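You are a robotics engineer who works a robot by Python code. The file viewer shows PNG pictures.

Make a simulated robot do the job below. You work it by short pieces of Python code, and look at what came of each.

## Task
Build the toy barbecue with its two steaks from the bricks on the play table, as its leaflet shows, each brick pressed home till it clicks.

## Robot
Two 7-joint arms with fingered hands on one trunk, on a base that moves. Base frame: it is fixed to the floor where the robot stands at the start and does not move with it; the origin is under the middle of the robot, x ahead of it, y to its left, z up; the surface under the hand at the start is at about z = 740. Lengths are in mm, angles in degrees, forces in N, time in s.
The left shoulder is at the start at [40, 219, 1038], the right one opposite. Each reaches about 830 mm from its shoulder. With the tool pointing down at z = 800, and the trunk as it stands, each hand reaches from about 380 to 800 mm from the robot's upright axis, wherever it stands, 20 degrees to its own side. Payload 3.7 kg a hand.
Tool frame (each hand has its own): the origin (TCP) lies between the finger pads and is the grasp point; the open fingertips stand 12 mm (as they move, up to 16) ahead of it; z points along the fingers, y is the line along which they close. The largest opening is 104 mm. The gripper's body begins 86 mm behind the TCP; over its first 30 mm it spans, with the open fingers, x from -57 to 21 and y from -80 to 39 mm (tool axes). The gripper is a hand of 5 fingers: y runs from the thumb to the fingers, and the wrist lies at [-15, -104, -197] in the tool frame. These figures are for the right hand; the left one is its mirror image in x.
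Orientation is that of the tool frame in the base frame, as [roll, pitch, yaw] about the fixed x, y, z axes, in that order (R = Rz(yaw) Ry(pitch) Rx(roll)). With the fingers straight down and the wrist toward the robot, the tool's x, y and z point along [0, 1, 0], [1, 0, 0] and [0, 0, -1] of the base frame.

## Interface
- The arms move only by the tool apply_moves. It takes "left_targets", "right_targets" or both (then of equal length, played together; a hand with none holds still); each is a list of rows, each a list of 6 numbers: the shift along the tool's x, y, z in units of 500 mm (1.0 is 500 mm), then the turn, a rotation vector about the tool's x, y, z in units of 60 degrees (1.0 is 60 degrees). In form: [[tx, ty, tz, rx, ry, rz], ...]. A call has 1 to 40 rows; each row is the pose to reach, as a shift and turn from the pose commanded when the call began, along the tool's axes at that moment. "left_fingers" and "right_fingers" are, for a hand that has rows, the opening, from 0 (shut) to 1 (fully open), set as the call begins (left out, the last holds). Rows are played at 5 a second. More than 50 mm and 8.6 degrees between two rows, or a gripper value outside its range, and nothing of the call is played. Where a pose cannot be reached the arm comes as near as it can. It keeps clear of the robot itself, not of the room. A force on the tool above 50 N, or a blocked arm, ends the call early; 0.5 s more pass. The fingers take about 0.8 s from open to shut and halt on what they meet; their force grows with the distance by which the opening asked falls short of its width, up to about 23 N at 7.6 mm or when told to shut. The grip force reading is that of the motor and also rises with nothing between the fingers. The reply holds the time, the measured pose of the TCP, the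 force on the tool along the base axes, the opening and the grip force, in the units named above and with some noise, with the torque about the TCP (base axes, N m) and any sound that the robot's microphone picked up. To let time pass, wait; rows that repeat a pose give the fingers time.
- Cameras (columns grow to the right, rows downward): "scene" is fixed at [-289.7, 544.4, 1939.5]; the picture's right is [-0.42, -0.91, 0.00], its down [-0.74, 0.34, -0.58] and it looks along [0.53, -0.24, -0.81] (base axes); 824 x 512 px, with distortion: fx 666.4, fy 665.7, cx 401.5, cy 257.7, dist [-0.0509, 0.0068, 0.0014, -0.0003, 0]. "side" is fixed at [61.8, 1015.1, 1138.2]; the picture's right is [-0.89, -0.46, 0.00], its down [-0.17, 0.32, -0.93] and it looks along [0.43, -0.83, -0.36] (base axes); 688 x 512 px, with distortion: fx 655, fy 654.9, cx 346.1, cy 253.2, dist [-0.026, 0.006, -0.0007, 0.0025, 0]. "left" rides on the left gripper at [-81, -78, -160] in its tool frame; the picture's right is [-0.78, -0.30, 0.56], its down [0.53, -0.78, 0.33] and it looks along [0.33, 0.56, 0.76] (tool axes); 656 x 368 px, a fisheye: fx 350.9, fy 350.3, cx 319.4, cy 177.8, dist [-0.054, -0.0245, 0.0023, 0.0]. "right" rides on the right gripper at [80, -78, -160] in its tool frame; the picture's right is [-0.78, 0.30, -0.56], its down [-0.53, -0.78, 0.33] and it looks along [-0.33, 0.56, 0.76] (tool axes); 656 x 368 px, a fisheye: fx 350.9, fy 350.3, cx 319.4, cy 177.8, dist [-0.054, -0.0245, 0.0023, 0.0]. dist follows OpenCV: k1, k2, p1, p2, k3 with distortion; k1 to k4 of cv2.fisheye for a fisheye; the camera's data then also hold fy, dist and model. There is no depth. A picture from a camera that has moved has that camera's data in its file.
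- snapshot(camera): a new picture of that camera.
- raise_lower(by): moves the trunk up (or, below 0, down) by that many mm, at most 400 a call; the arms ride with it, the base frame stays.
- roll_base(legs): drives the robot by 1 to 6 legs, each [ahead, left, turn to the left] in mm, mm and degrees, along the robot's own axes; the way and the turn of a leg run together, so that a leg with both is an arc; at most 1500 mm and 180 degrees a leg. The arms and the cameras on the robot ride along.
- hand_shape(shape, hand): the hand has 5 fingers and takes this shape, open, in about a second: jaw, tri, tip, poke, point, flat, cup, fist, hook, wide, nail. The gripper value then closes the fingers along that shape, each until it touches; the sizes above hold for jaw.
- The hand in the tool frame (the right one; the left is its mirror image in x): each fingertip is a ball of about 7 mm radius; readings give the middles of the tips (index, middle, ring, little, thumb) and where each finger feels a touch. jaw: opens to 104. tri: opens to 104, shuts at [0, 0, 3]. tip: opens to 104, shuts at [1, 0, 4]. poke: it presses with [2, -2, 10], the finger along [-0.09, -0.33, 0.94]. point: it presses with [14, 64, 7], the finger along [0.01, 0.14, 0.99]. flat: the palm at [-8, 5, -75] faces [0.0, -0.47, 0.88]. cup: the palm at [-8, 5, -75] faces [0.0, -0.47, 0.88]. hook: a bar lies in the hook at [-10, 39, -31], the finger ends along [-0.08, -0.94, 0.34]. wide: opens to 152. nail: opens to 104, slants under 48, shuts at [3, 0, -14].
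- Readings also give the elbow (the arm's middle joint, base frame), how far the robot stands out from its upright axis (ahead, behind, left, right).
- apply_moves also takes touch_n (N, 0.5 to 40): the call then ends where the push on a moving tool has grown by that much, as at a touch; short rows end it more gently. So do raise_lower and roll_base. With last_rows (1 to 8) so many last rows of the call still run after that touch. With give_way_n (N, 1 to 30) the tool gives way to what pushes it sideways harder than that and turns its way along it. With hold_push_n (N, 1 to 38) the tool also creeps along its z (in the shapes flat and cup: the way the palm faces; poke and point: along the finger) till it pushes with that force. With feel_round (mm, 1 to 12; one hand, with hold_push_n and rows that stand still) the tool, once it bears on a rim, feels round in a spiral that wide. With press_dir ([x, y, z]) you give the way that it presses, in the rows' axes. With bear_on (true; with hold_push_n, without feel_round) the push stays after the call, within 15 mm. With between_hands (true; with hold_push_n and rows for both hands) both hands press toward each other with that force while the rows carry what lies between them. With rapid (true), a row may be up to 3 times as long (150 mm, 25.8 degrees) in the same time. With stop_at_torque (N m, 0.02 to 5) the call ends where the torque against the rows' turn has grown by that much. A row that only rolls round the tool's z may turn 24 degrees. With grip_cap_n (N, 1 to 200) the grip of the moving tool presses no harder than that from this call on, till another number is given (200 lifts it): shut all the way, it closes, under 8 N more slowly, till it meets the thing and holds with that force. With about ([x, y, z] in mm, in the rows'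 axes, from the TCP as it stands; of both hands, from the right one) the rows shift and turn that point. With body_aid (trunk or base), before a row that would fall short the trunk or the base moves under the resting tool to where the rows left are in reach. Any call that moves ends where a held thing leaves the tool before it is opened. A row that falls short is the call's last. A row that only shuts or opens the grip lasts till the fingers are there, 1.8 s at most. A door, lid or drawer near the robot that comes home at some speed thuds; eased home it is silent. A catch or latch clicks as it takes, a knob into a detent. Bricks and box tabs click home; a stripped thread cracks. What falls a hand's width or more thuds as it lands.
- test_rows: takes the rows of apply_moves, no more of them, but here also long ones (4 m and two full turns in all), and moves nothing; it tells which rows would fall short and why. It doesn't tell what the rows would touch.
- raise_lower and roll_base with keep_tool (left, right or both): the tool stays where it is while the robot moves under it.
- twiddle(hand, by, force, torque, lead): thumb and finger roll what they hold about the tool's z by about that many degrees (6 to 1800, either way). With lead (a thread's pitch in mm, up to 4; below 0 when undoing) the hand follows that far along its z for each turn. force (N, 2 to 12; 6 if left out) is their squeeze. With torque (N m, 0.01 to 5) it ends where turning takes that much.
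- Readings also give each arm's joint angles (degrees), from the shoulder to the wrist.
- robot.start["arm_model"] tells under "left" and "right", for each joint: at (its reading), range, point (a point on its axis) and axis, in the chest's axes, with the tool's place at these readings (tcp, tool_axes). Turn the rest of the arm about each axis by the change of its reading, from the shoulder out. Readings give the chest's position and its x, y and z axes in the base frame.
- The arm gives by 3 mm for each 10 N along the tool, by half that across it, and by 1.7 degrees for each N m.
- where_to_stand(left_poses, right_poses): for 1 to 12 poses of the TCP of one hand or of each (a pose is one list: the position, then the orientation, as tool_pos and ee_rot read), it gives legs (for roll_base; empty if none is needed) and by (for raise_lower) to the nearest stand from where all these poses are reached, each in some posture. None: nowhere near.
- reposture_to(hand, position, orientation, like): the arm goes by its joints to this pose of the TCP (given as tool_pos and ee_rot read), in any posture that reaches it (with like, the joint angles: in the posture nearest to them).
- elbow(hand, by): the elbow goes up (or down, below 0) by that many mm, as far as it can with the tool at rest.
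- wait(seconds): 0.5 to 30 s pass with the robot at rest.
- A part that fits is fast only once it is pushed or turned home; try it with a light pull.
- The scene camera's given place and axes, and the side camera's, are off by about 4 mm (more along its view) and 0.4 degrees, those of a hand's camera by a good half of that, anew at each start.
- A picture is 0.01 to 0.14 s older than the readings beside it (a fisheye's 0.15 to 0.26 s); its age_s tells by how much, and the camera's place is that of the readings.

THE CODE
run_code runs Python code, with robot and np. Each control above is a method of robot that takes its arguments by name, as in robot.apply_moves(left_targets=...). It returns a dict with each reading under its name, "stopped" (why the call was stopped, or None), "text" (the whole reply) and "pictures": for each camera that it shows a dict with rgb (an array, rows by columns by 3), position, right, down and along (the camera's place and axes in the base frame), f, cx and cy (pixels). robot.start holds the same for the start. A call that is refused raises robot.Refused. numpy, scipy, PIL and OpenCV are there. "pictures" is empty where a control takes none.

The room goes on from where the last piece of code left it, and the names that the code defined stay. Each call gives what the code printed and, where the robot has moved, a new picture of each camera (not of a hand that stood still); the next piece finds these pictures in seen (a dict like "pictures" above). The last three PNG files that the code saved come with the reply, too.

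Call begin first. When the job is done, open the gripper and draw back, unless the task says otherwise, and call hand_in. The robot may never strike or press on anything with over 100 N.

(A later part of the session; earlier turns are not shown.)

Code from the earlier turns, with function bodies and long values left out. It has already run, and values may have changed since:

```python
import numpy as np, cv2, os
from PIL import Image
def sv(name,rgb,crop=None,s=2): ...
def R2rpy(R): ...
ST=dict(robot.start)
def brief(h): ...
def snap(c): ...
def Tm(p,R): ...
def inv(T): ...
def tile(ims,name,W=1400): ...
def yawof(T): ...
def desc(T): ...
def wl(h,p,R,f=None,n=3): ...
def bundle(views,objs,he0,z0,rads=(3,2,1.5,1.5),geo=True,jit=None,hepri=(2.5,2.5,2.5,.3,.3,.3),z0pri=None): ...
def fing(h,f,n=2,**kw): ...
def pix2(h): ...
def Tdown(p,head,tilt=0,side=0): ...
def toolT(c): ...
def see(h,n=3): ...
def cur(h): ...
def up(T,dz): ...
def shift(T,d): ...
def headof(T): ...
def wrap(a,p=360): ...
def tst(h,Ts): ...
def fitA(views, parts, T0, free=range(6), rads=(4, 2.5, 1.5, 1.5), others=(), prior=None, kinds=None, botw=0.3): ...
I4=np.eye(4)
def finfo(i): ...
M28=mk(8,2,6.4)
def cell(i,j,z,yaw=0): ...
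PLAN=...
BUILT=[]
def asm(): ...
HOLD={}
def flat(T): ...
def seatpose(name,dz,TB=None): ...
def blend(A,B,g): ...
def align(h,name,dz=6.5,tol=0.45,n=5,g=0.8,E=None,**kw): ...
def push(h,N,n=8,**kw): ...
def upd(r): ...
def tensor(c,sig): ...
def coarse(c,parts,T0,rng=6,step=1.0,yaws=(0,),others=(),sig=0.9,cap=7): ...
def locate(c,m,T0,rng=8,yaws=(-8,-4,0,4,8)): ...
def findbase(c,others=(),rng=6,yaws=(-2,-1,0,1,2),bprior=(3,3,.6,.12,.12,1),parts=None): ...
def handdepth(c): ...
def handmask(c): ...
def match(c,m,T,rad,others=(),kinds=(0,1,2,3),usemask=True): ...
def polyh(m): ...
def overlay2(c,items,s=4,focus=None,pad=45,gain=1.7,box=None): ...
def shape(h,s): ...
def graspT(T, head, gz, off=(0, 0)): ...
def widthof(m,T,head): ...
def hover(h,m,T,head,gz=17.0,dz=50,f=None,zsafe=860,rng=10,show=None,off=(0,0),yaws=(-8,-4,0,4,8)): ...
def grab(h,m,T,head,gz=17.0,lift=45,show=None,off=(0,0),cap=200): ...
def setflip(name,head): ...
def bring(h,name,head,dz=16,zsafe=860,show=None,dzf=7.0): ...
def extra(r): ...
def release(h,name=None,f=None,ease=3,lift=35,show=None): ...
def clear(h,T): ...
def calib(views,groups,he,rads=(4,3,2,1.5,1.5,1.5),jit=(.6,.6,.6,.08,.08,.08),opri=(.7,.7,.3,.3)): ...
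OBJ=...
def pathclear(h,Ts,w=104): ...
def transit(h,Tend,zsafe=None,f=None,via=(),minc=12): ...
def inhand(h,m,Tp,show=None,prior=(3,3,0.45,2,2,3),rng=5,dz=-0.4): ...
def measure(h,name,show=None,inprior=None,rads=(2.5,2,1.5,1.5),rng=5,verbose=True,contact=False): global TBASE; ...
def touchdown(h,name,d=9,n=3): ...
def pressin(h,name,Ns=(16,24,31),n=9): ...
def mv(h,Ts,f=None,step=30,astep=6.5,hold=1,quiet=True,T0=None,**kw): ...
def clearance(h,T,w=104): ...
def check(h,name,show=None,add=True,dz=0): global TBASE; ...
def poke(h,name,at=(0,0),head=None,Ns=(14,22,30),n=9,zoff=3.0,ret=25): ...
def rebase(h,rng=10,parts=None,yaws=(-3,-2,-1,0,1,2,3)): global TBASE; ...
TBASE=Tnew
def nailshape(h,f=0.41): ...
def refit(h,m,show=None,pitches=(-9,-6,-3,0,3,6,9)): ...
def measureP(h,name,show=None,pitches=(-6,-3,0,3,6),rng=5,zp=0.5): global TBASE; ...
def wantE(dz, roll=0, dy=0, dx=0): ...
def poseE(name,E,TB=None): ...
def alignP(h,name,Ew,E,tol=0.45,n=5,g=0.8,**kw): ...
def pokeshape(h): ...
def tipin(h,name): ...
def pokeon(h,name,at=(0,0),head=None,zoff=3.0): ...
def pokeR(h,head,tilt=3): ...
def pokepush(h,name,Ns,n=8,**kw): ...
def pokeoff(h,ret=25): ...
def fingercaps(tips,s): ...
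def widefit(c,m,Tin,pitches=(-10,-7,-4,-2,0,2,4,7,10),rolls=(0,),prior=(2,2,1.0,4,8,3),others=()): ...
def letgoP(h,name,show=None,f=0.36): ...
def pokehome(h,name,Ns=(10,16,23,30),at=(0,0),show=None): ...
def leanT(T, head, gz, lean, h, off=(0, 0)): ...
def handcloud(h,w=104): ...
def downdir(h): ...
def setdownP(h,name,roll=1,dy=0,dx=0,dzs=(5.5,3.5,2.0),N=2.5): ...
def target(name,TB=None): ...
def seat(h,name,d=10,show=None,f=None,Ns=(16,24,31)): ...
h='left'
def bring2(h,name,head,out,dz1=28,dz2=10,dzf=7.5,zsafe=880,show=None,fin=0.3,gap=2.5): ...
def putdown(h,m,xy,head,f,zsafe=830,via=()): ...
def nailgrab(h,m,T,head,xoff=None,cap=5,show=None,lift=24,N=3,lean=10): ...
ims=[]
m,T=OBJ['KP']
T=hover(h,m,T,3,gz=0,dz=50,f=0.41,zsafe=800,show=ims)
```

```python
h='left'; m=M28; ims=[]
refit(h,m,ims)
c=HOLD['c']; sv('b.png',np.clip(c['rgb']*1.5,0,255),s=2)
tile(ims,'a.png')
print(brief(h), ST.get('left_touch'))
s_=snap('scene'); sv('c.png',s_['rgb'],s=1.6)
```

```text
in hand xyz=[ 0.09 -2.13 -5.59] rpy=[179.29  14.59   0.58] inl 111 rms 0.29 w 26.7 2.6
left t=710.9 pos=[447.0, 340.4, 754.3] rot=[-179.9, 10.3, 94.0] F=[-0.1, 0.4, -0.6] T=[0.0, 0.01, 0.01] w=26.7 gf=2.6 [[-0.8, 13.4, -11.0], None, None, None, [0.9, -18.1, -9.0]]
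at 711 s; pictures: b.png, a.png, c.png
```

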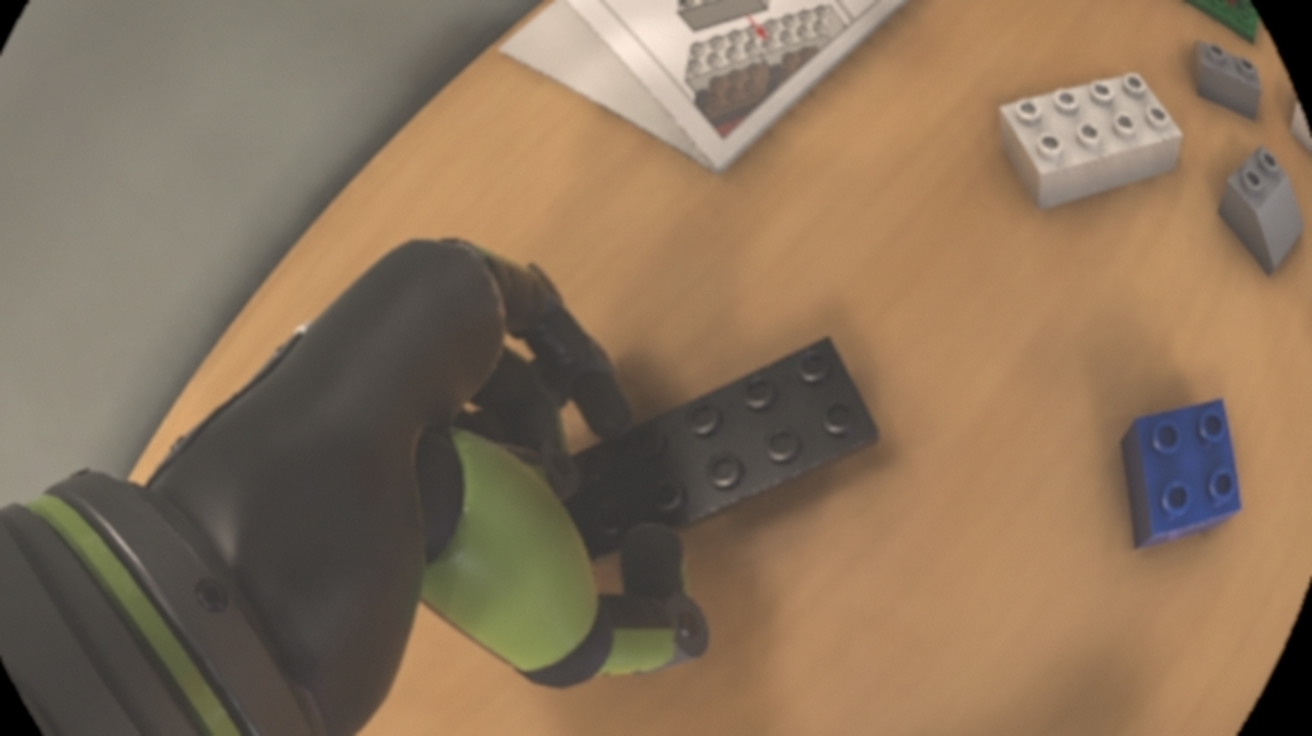

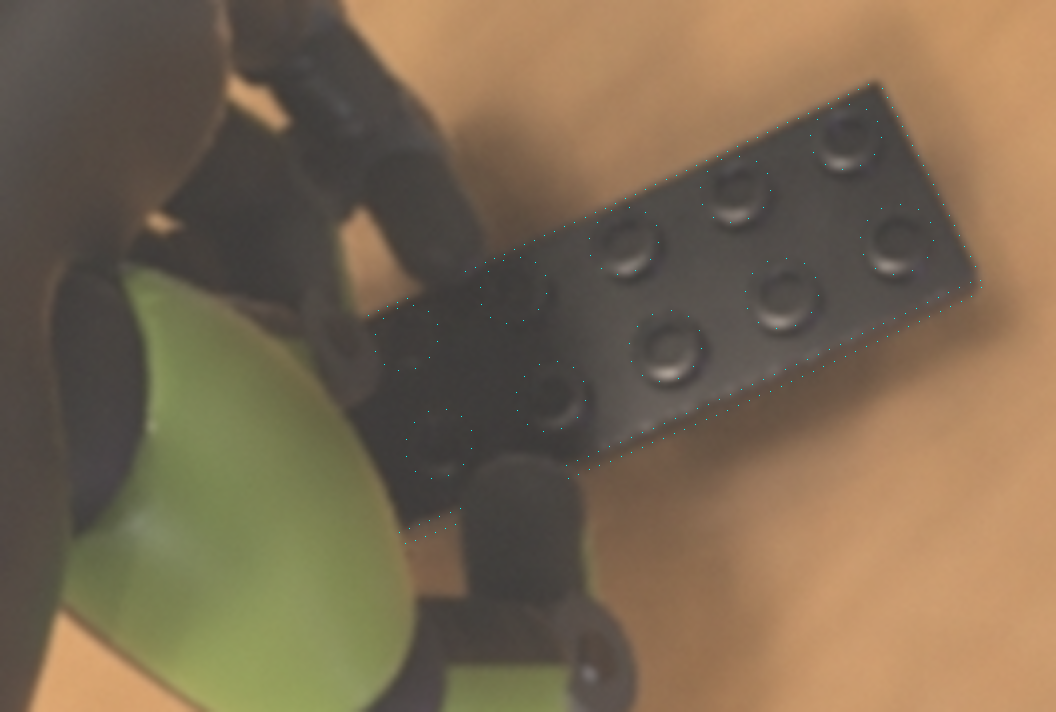

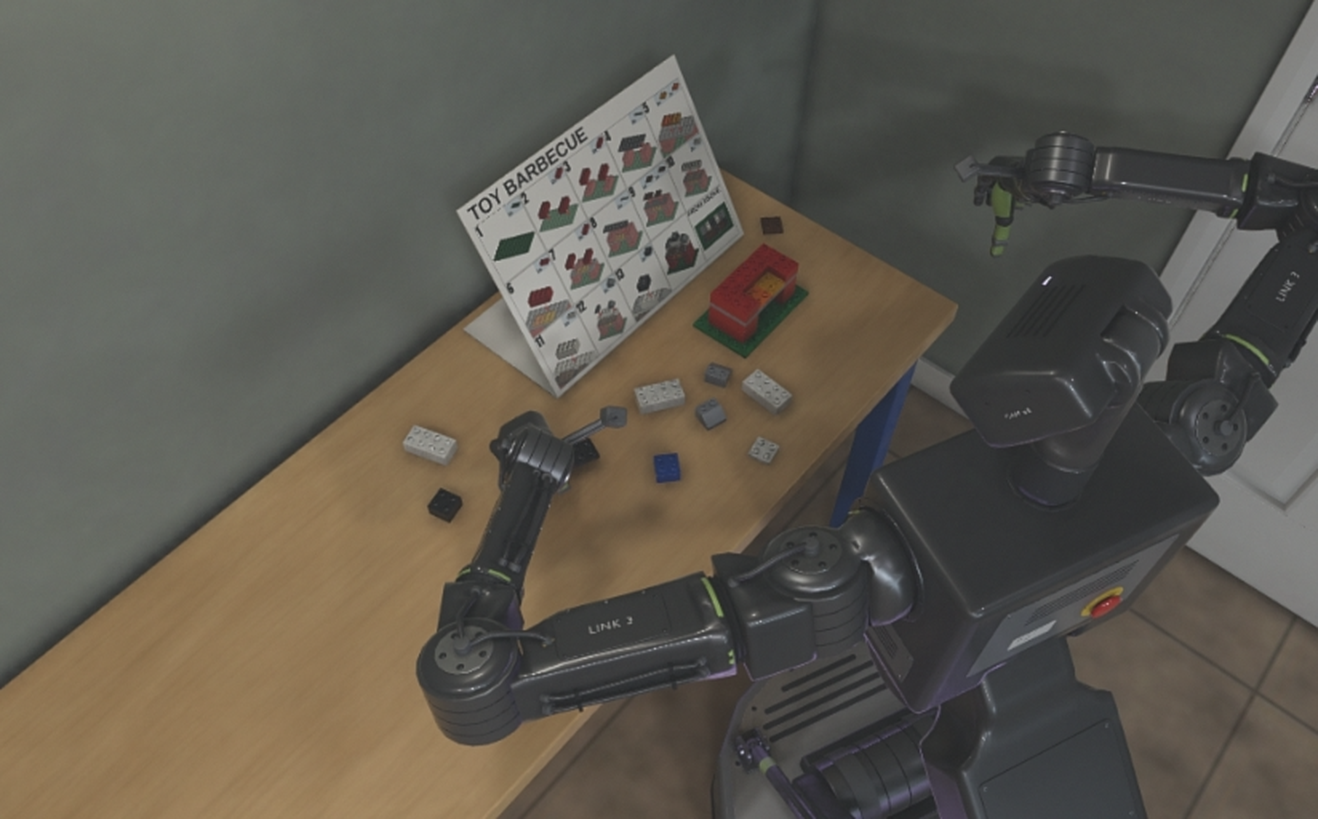

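```python
name='grill'; setflip(name,24); print(HOLD['flip'])
Tg=poseE(name,wantE(28,1),TBASE); print(desc(Tg))
T0=cur(h)
r=mv(h,up(T0,35),step=8,hold=2); print(brief(h))
refit(h,m)
Tmid=Tm(np.array([485,150,800.]),Tg[:3,:3]); print(tst(h,[Tmid,Tm(np.array([510,110,Tg[2,3]+5]),Tg[:3,:3]),Tg]), pathclear(h,[Tmid,Tm(np.array([510,110,Tg[2,3]+5]),Tg[:3,:3]),Tg],45).min(0))
```

```text
180
xyz=[575.33 -43.07 833.69] rpy=[179.85  14.59 116.27]
left t=712.6 pos=[445.2, 339.9, 790.0] rot=[-179.9, 10.3, 93.8] F=[0.0, 0.1, -0.6] T=[-0.01, -0.03, -0.04] w=26.7 gf=2.6
 in hand xyz=[ 0.25 -1.92 -5.15] rpy=[179.28  15.12   0.48] inl 138 rms 0.27 w 26.7 2.6
every row is in reach 73.06775752605071
at 713 s; pictures: scene, left, side
```

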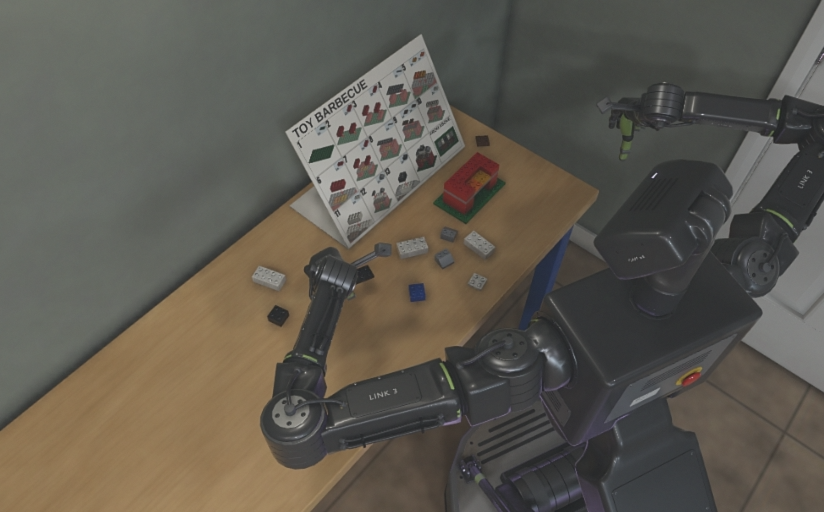

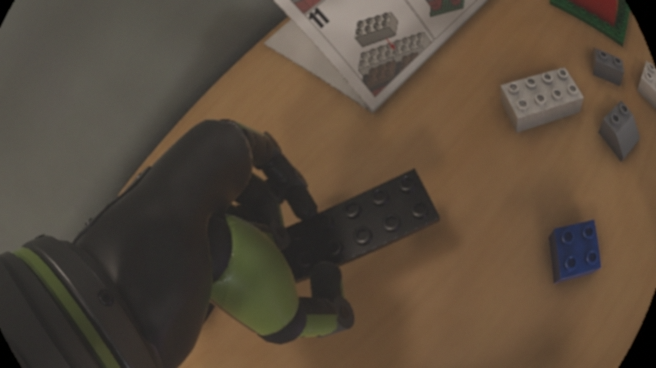

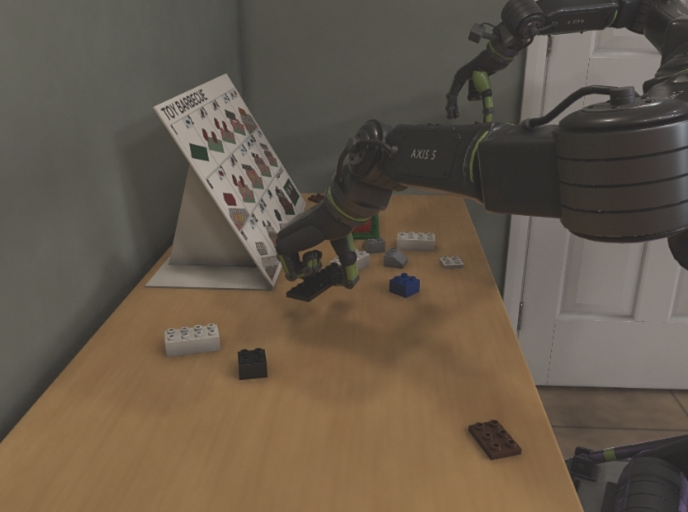

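```python
Tg=poseE(name,wantE(28,1),TBASE)
r=mv(h,Tm(np.array([480,170,800.]),Tg[:3,:3]),step=15,astep=3,hold=2); print(brief(h))
refit(h,m)
assert ST['left_grip_width']>20
Tg=poseE(name,wantE(28,1),TBASE)
r=mv(h,[Tm(np.array([505,120,Tg[2,3]+3]),Tg[:3,:3]),Tg],step=12,astep=3,hold=3); print(brief(h))
ims=[]; E=measureP(h,name,show=ims,pitches=(-3,0,3),zp=0.25,rng=8); tile(ims,'a.png')
```

```text
left t=715.6 pos=[481.1, 169.3, 800.9] rot=[179.7, 15.1, 116.2] F=[-0.2, 0.6, 0.2] T=[0.02, 0.01, 0.0] w=26.7 gf=3.0
 in hand xyz=[ 0.35 -1.87 -4.87] rpy=[179.89  15.76   0.52] inl 135 rms 0.26 w 26.7 3.0
left t=720.9 pos=[574.5, -44.0, 834.7] rot=[179.1, 15.9, 115.9] F=[-0.5, 0.1, -0.2] T=[-0.01, 0.01, -0.02] w=26.7 gf=2.7
 part vs seat [ 2.06 -1.26 28.52] [ 1.19  0.12 -0.47] | in [ 0.45 -1.87 -4.88] [179.94  16.  ] inl 77 rms 0.29 | base [586.77 -33.37 740.14] -64.23 inl 314 rms 0.48
at 721 s; pictures: scene, left, side, a.png
```

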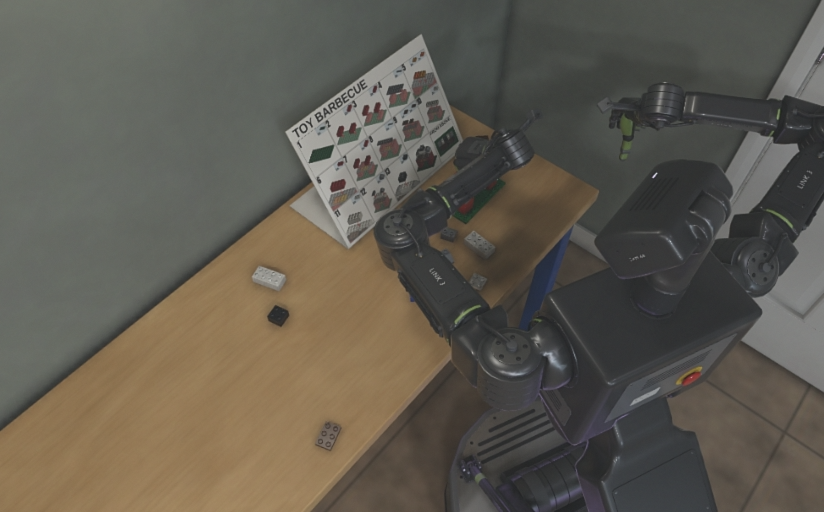

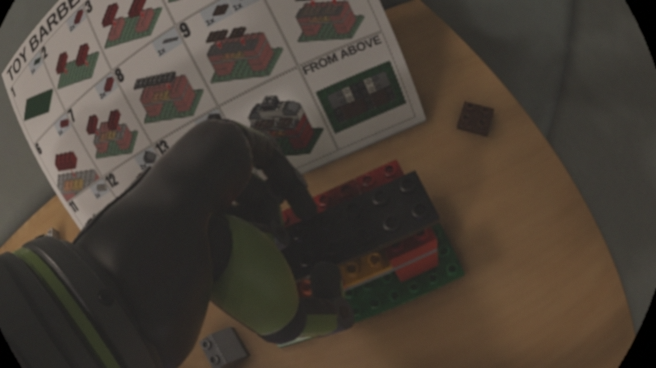

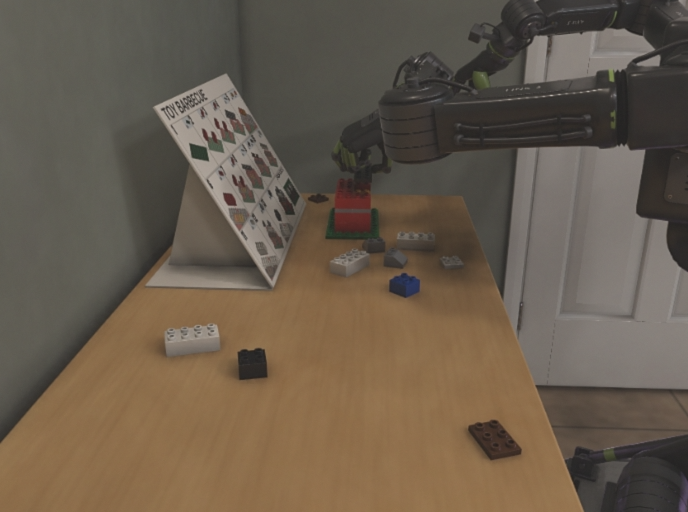

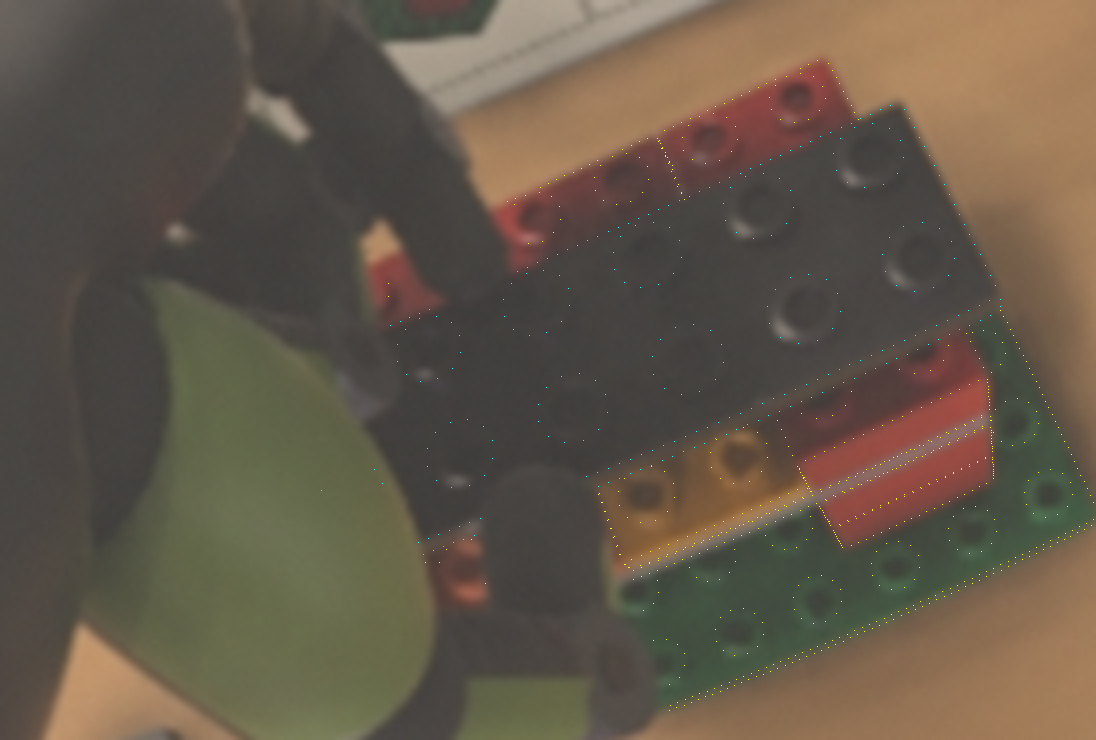

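```python
r=mv(h,poseE(name,wantE(14,1)),step=5,astep=2,hold=3)
E=measureP(h,name,pitches=(-2,0,2),zp=0.25)
E=alignP(h,name,wantE(9,1),E,pitches=(-2,0,2),zp=0.25)
ims=[]; E=measureP(h,name,show=ims,pitches=(-2,0,2),zp=0.25); tile(ims,'a.png')
print(brief(h), ST.get('left_touch'))
```

```text
part vs seat [-0.64  0.25 14.68] [1.38 0.09 0.02] | in [ 0.47 -1.8  -4.88] [179.37  16.24] inl 58 rms 0.36 | base [586.31 -34.28 740.06] -64.03 inl 312 rms 0.46
 part vs seat [0.07 0.17 9.28] [ 1.57  0.34 -0.07] | in [ 0.5  -1.76 -4.88] [179.23  16.49] inl 52 rms 0.33 | base [586.81 -34.07 740.1 ] -63.95 inl 312 rms 0.42
 part vs seat [0.04 0.17 9.28] [ 1.63  0.38 -0.03] | in [ 0.53 -1.73 -4.89] [179.15  16.54] inl 52 rms 0.31 | base [586.84 -34.05 740.11] -63.98 inl 314 rms 0.42
left t=723.3 pos=[576.3, -42.7, 816.1] rot=[179.5, 16.1, 116.7] F=[-0.4, -0.3, -0.4] T=[0.03, -0.03, 0.0] w=26.7 gf=2.9 [[-0.3, 13.6, -10.2], None, None, None, [1.3, -17.8, -7.4]]
at 723 s; pictures: scene, left, side, a.png
```

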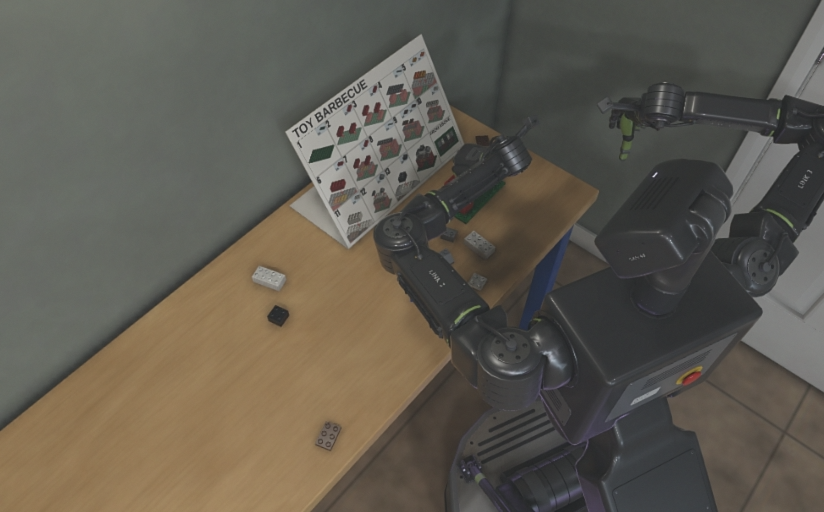

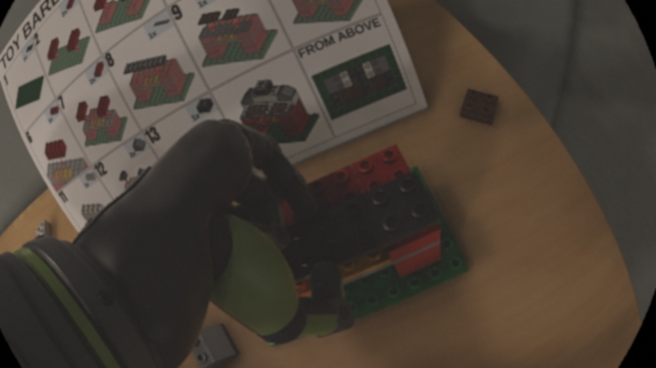

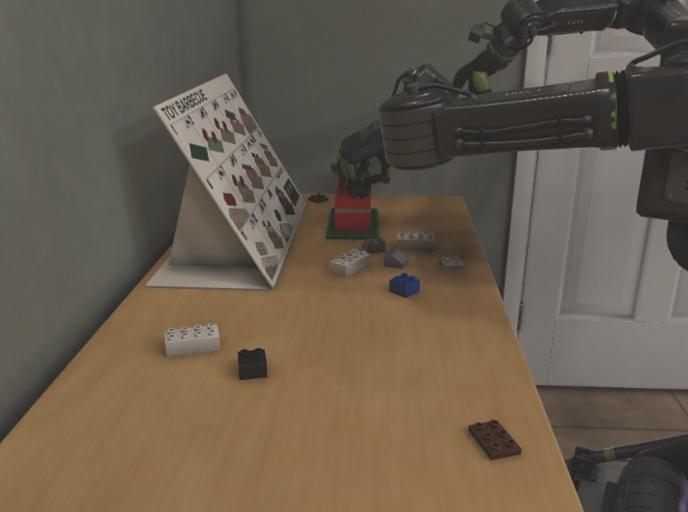

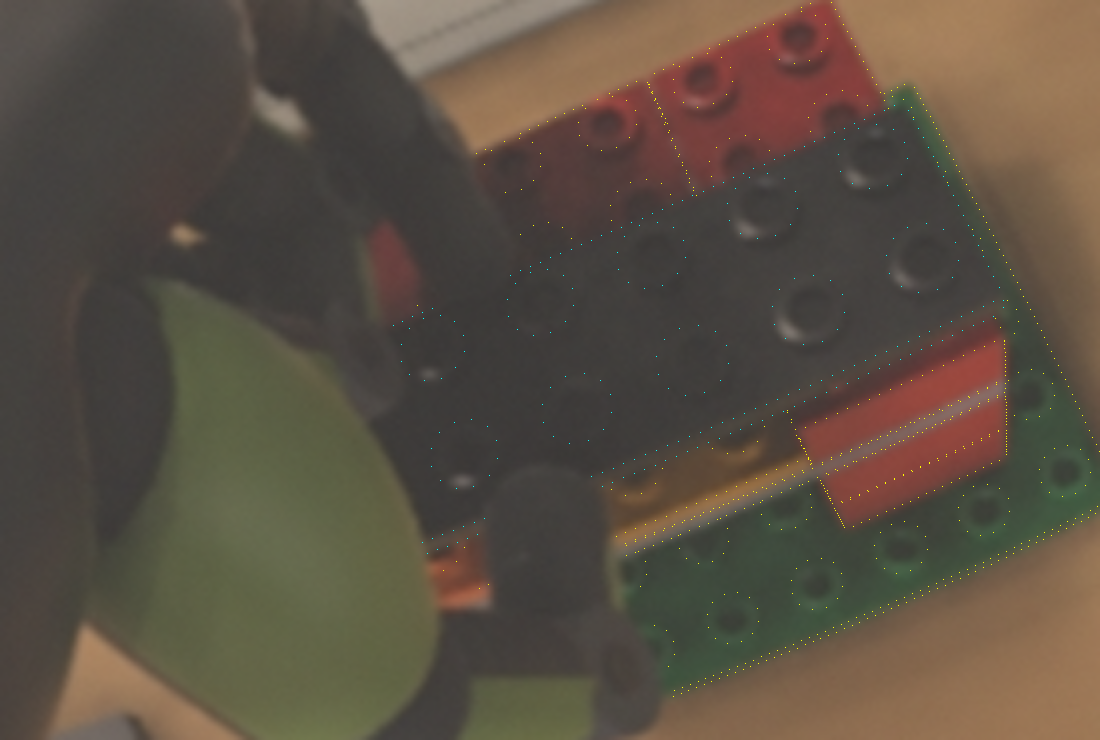

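```python
E=setdownP(h,name,roll=1)
ims=[]; E=measureP(h,name,show=ims,pitches=(-2,0,2),zp=0.5); tile(ims,'a.png')
print(brief(h), ST.get('left_touch'))
```

```text
part vs seat [-0.7  -0.33  5.67] [ 1.1  -0.07  0.07] | in [ 0.53 -1.7  -4.89] [178.77  16.59] inl 46 rms 0.36 | base [586.27 -34.3  739.4 ] -64.07 inl 317 rms 0.45
   5.5 [0.02, 0.05, 0.27] [[0.3, 13.8, -10.1], None, None, None, [1.5, -18.2, -7.8]]
 part vs seat [1.99 0.53 4.03] [ 3.39 -6.49 -3.77] | in [-1.14 -1.92 -4.41] [177.63  10.12] inl 37 rms 0.59 | base [585.82 -34.1  739.58] -64.09 inl 300 rms 0.46
   3.5 [-0.06, -0.12, -0.01] [[0.0, 14.0, -9.6], None, None, None, [1.4, -17.9, -8.7]]
 part vs seat [0.85 0.   3.56] [-0.53 -3.95 -2.14] | in [-0.92 -1.79 -4.47] [179.25   6.72] inl 33 rms 0.61 | base [584.89 -32.65 739.79] -63.25 inl 330 rms 0.43
   2.0 [0.22, 0.51, 0.31] [[1.4, 13.4, -9.3], None, None, None, [0.8, -18.0, -8.3]]
left t=728.3 pos=[573.1, -41.7, 808.8] rot=[-177.7, 10.5, 120.5] F=[0.6, 0.9, 3.0] T=[-0.04, 0.03, 0.0] w=27.3 gf=4.8 [-0.04, 0.64, 2.1] | stop: None []
 part vs seat [ 1.16 -0.26  2.99] [-1.46 -4.41 -2.01] | in [-0.96 -1.9  -4.52] [-179.79    6.33] inl 38 rms 0.57 | base [584.8  -33.04 739.98] -63.09 inl 324 rms 0.42
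[[1.8, 13.4, -9.4], None, None, None, [1.0, -17.8, -8.6]]
 part vs seat [ 1.21 -0.28  3.04] [-1.57 -4.46 -2.05] | in [-1.01 -1.93 -4.58] [-179.68    6.27] inl 38 rms 0.55 | base [584.79 -33.05 740.  ] -63.10 inl 322 rms 0.41
left t=728.3 pos=[573.1, -41.7, 808.8] rot=[-177.7, 10.5, 120.5] F=[0.6, 0.9, 3.0] T=[-0.04, 0.03, 0.0] w=27.3 gf=4.8 [[1.8, 13.4, -9.4], None, None, None, [1.0, -17.8, -8.6]]
at 728 s; pictures: scene, left, side, a.png
```

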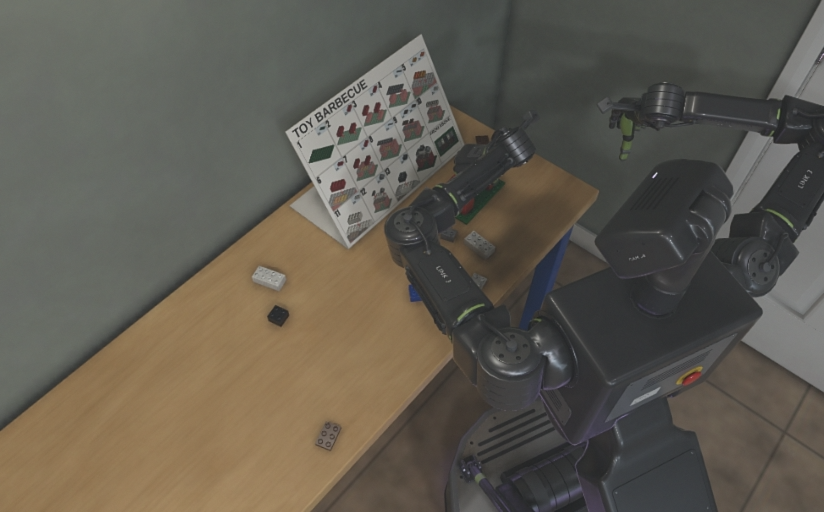

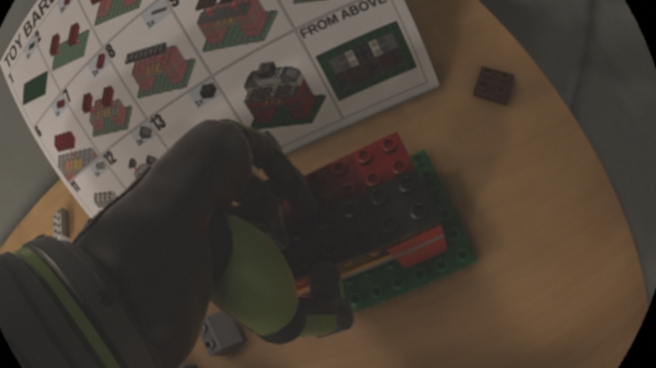

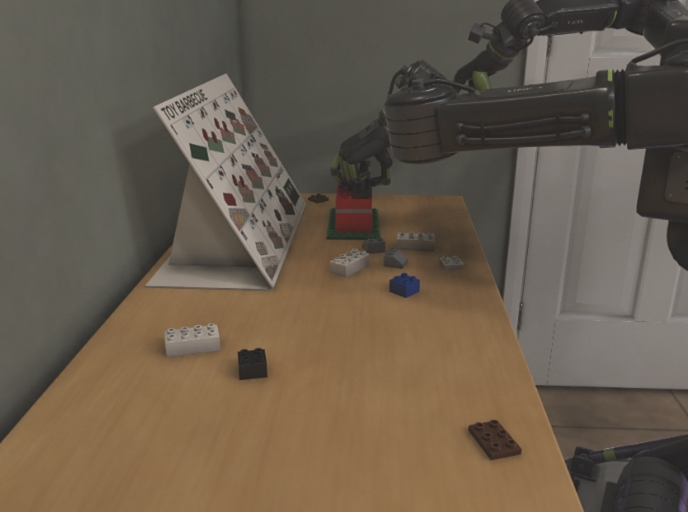

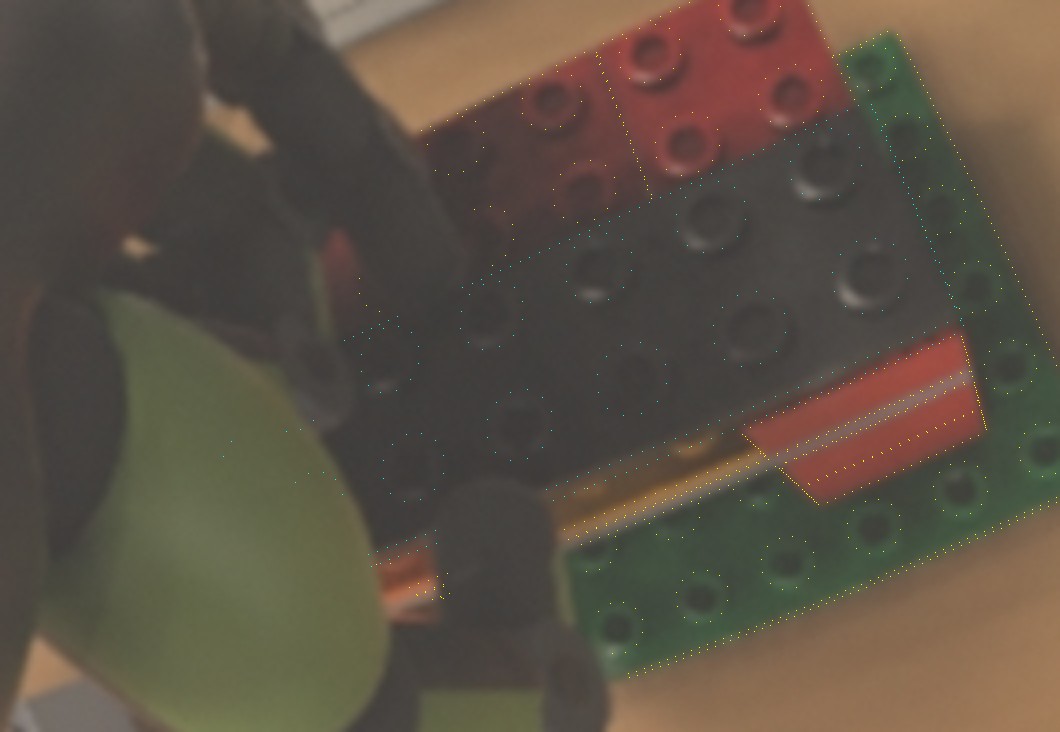

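```python
c=see(h,8); TB=HOLD['TB']; Tp=PLAN[name][1]; oth=[(a,TB@b) for a,b in asm()]
ims=[]
for dz in (3,4.5):
    Th,i=fitA([c],[(m,I4)],TB@up(Tp,dz),rads=(3,2,1.5,1.5),prior=(2,2,1,1,1,3),others=oth); E=inv(TB@Tp)@Th
    print(dz,E[:3,3],R2rpy(E[:3,:3]),i['inl'],i['rms'],'in',desc(inv(c['Tt'])@Th))
im=overlay2(c,[(m,TB@up(Tp,3))]+oth,s=7,box=(310,150,470,290),gain=2.6)
raw=np.clip(cv2.resize(np.asarray(c['rgb'],np.float32)[150:290,310:470],None,fx=7,fy=7,interpolation=cv2.INTER_CUBIC)*3.2-50,0,255).astype(np.uint8)
Image.fromarray(im).save('a.png'); Image.fromarray(raw).save('b.png')
s_=snap('side'); sv('c.png',np.clip(s_['rgb']*1.6,0,255),crop=(310,150,400,250),s=8)
```

```text
3 [-0.05  0.17  3.05] [ 0.02 -0.01 -0.33] 39.07970457971096 0.4762996527713217 in xyz=[ 0.19 -1.42 -4.83] rpy=[-178.39  -10.68 -176.49]
4.5 [ 0.   -0.25  4.4 ] [-0.07  0.05 -0.55] 36.14722851216793 0.484405534269926 in xyz=[-0.09 -1.89 -6.13] rpy=[-178.52  -10.75 -176.28]
at 728 s; pictures: a.png, b.png, c.png
```

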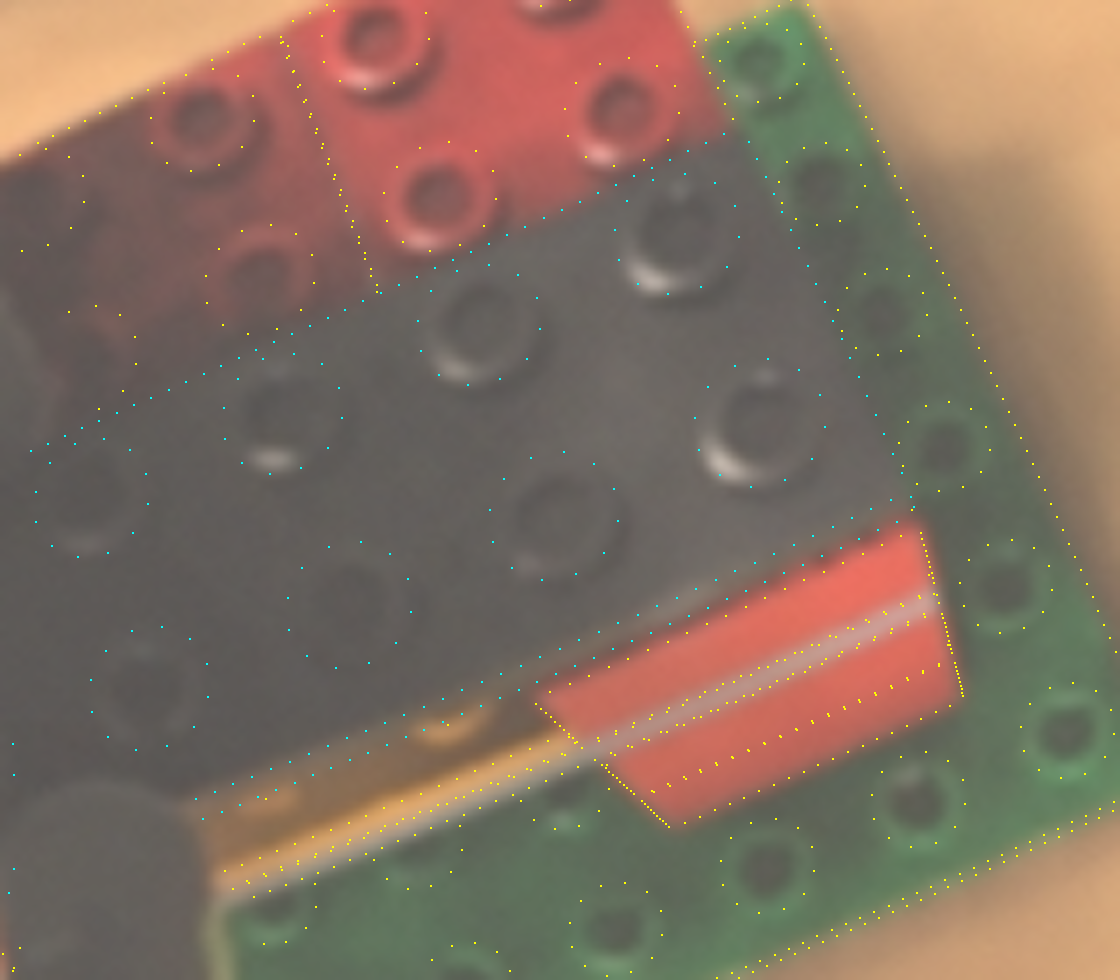

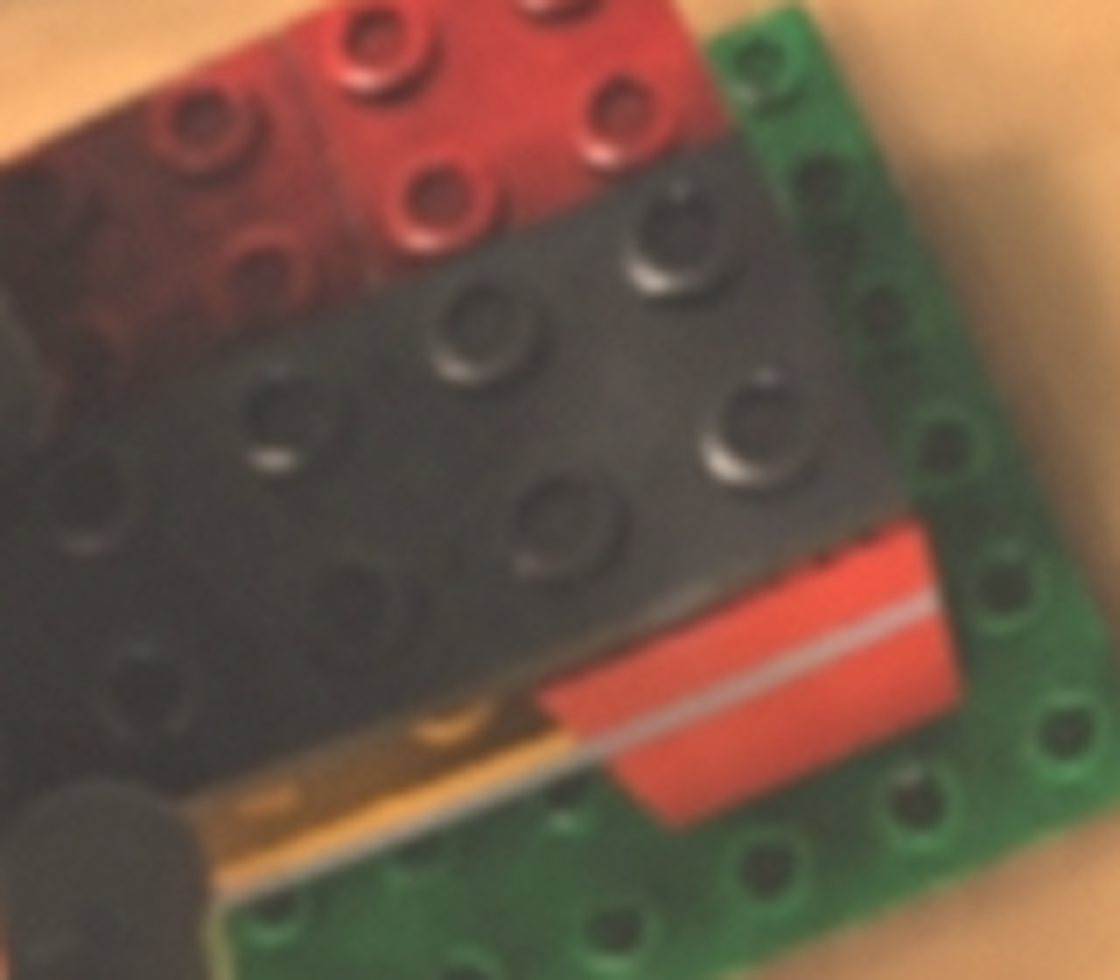

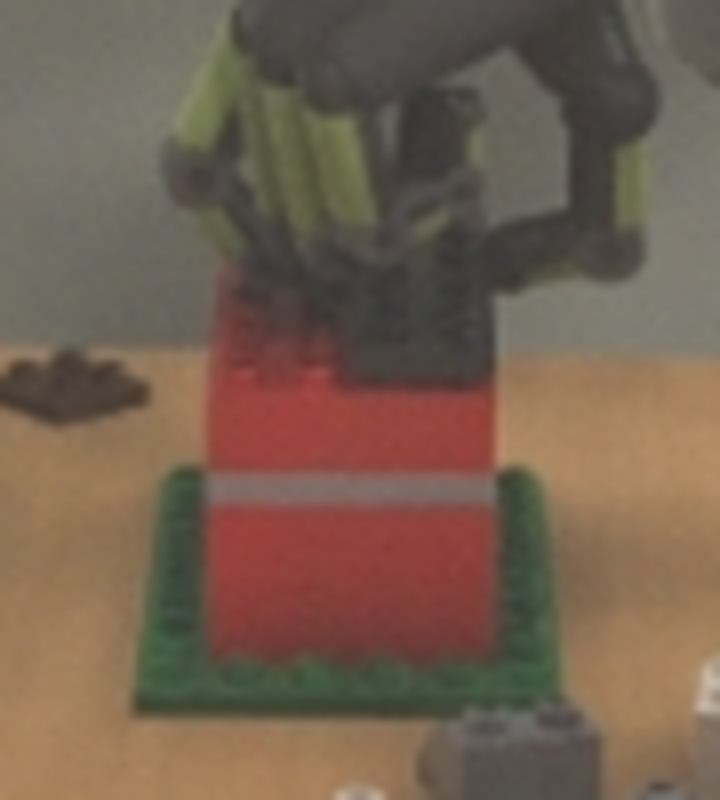

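```python
ims=[]; E=letgoP(h,name,ims); tile(ims,'a.png')
s_=snap('side'); sv('c.png',np.clip(s_['rgb']*1.6,0,255),crop=(310,150,400,250),s=8)
```

```text
CHECK grill [ 0.43 -0.39  4.57] [ 1.36 -0.21 -0.83] inl 65 rms 0.57 | base [585.37 -33.36 739.87] -63.35 inl 571 rms 0.49
at 733 s; pictures: scene, left, side, a.png, c.png
```

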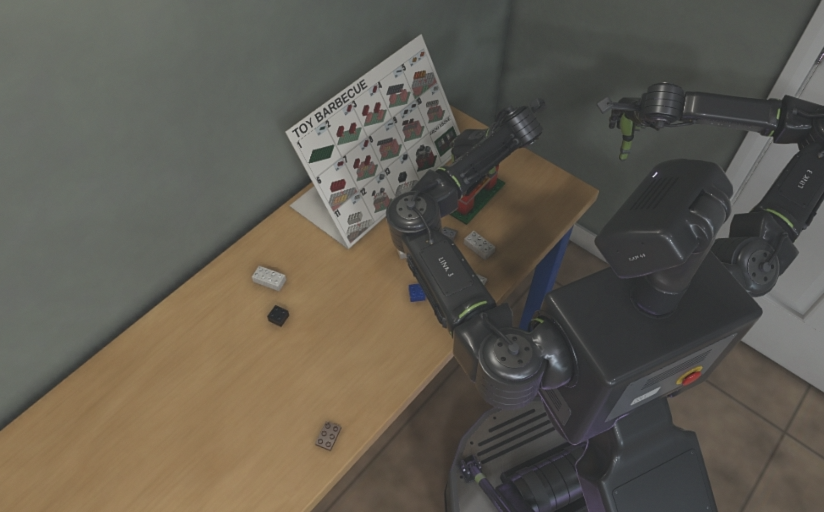

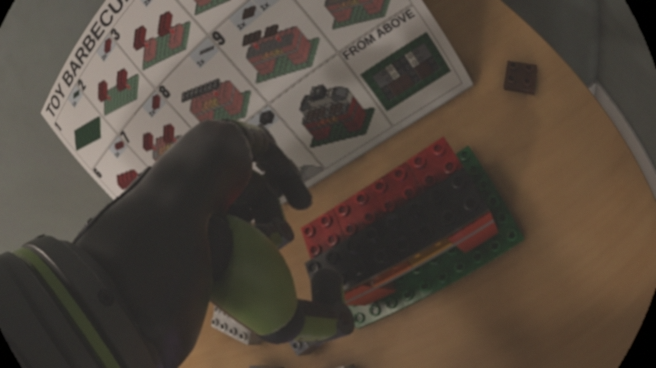

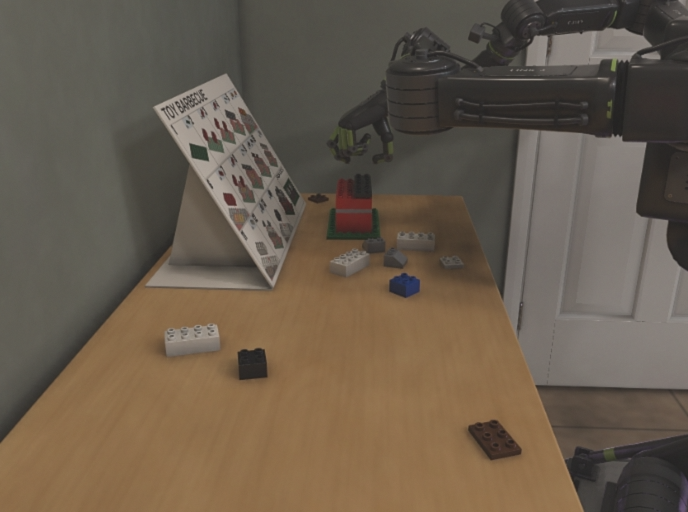

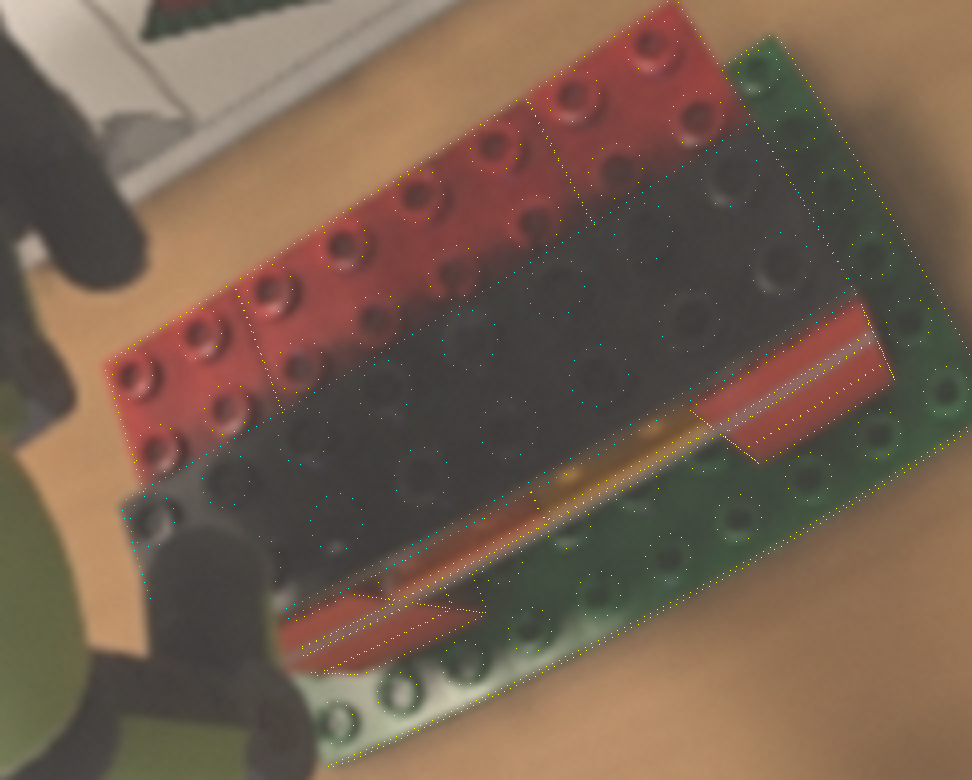

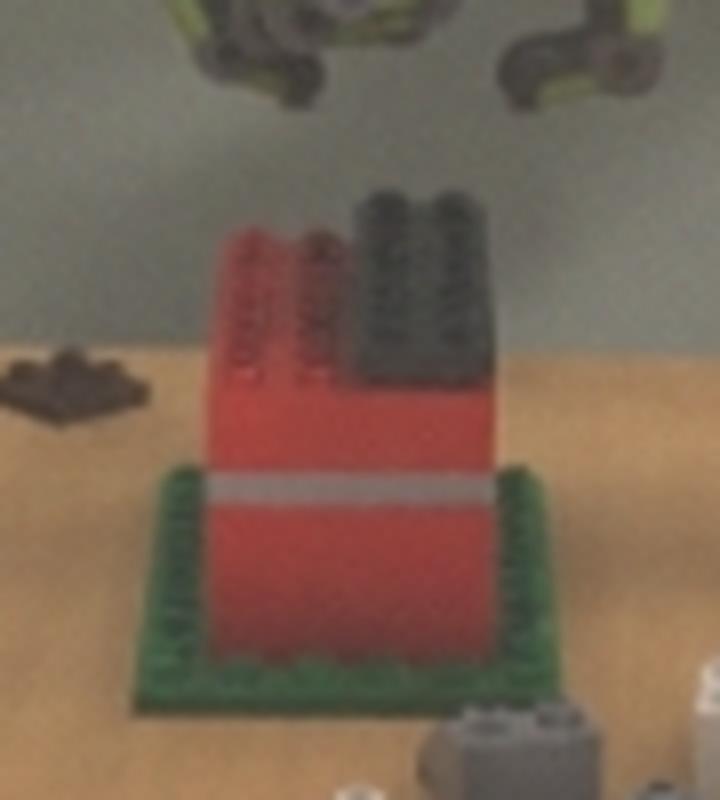

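```python
ims=[]; ok=pokehome(h,name,Ns=(16,25,31),show=ims); tile(ims,'a.png')
s_=snap('side'); sv('c.png',np.clip(s_['rgb']*1.6,0,255),crop=(310,150,400,250),s=8)
```

```text
base [585.24 -33.98 740.74] -63.13 inl 541 rms 0.50 A=519.8
left t=738.1 pos=[571.6, -38.5, 830.9] rot=[177.2, -0.1, 116.9] F=[0.0, 0.2, -0.7] T=[0.04, 0.03, 0.0] w=0.2 gf=0.0 | err 7.8 0.3 stopped in row 8 (left hand): the force on the tool changed by as much as was asked;  []
  tip [-0.54  1.93 10.8 ] None
left t=740.2 pos=[571.8, -38.7, 830.3] rot=[176.9, 0.7, 116.5] F=[-1.4, 1.4, 16.7] T=[-0.03, -0.06, 0.01] w=0.2 gf=0.0 [0.5, 1.98, 13.79] | stop: None []
  tip [-0.23  2.02 10.22] [-1.6, 0.0, 2.9]
  >> heard: click
left t=742.3 pos=[572.4, -40.9, 826.4] rot=[176.5, 0.9, 116.4] F=[-2.6, 2.5, 25.6] T=[-0.06, -0.12, 0.04] w=0.2 gf=0.0 [-1.52, 3.0, 22.54] | stop: None []
  tip [2.01 1.58 6.33] [-1.6, 0.0, 2.9]
CLICK
 CHECK grill [ 0.01  0.22 -0.73] [-0.34  0.17 -0.08] inl 95 rms 0.43 | base [589.26 -31.02 739.23] -63.82 inl 602 rms 0.49
at 745 s; pictures: scene, left, side, a.png, c.png
```

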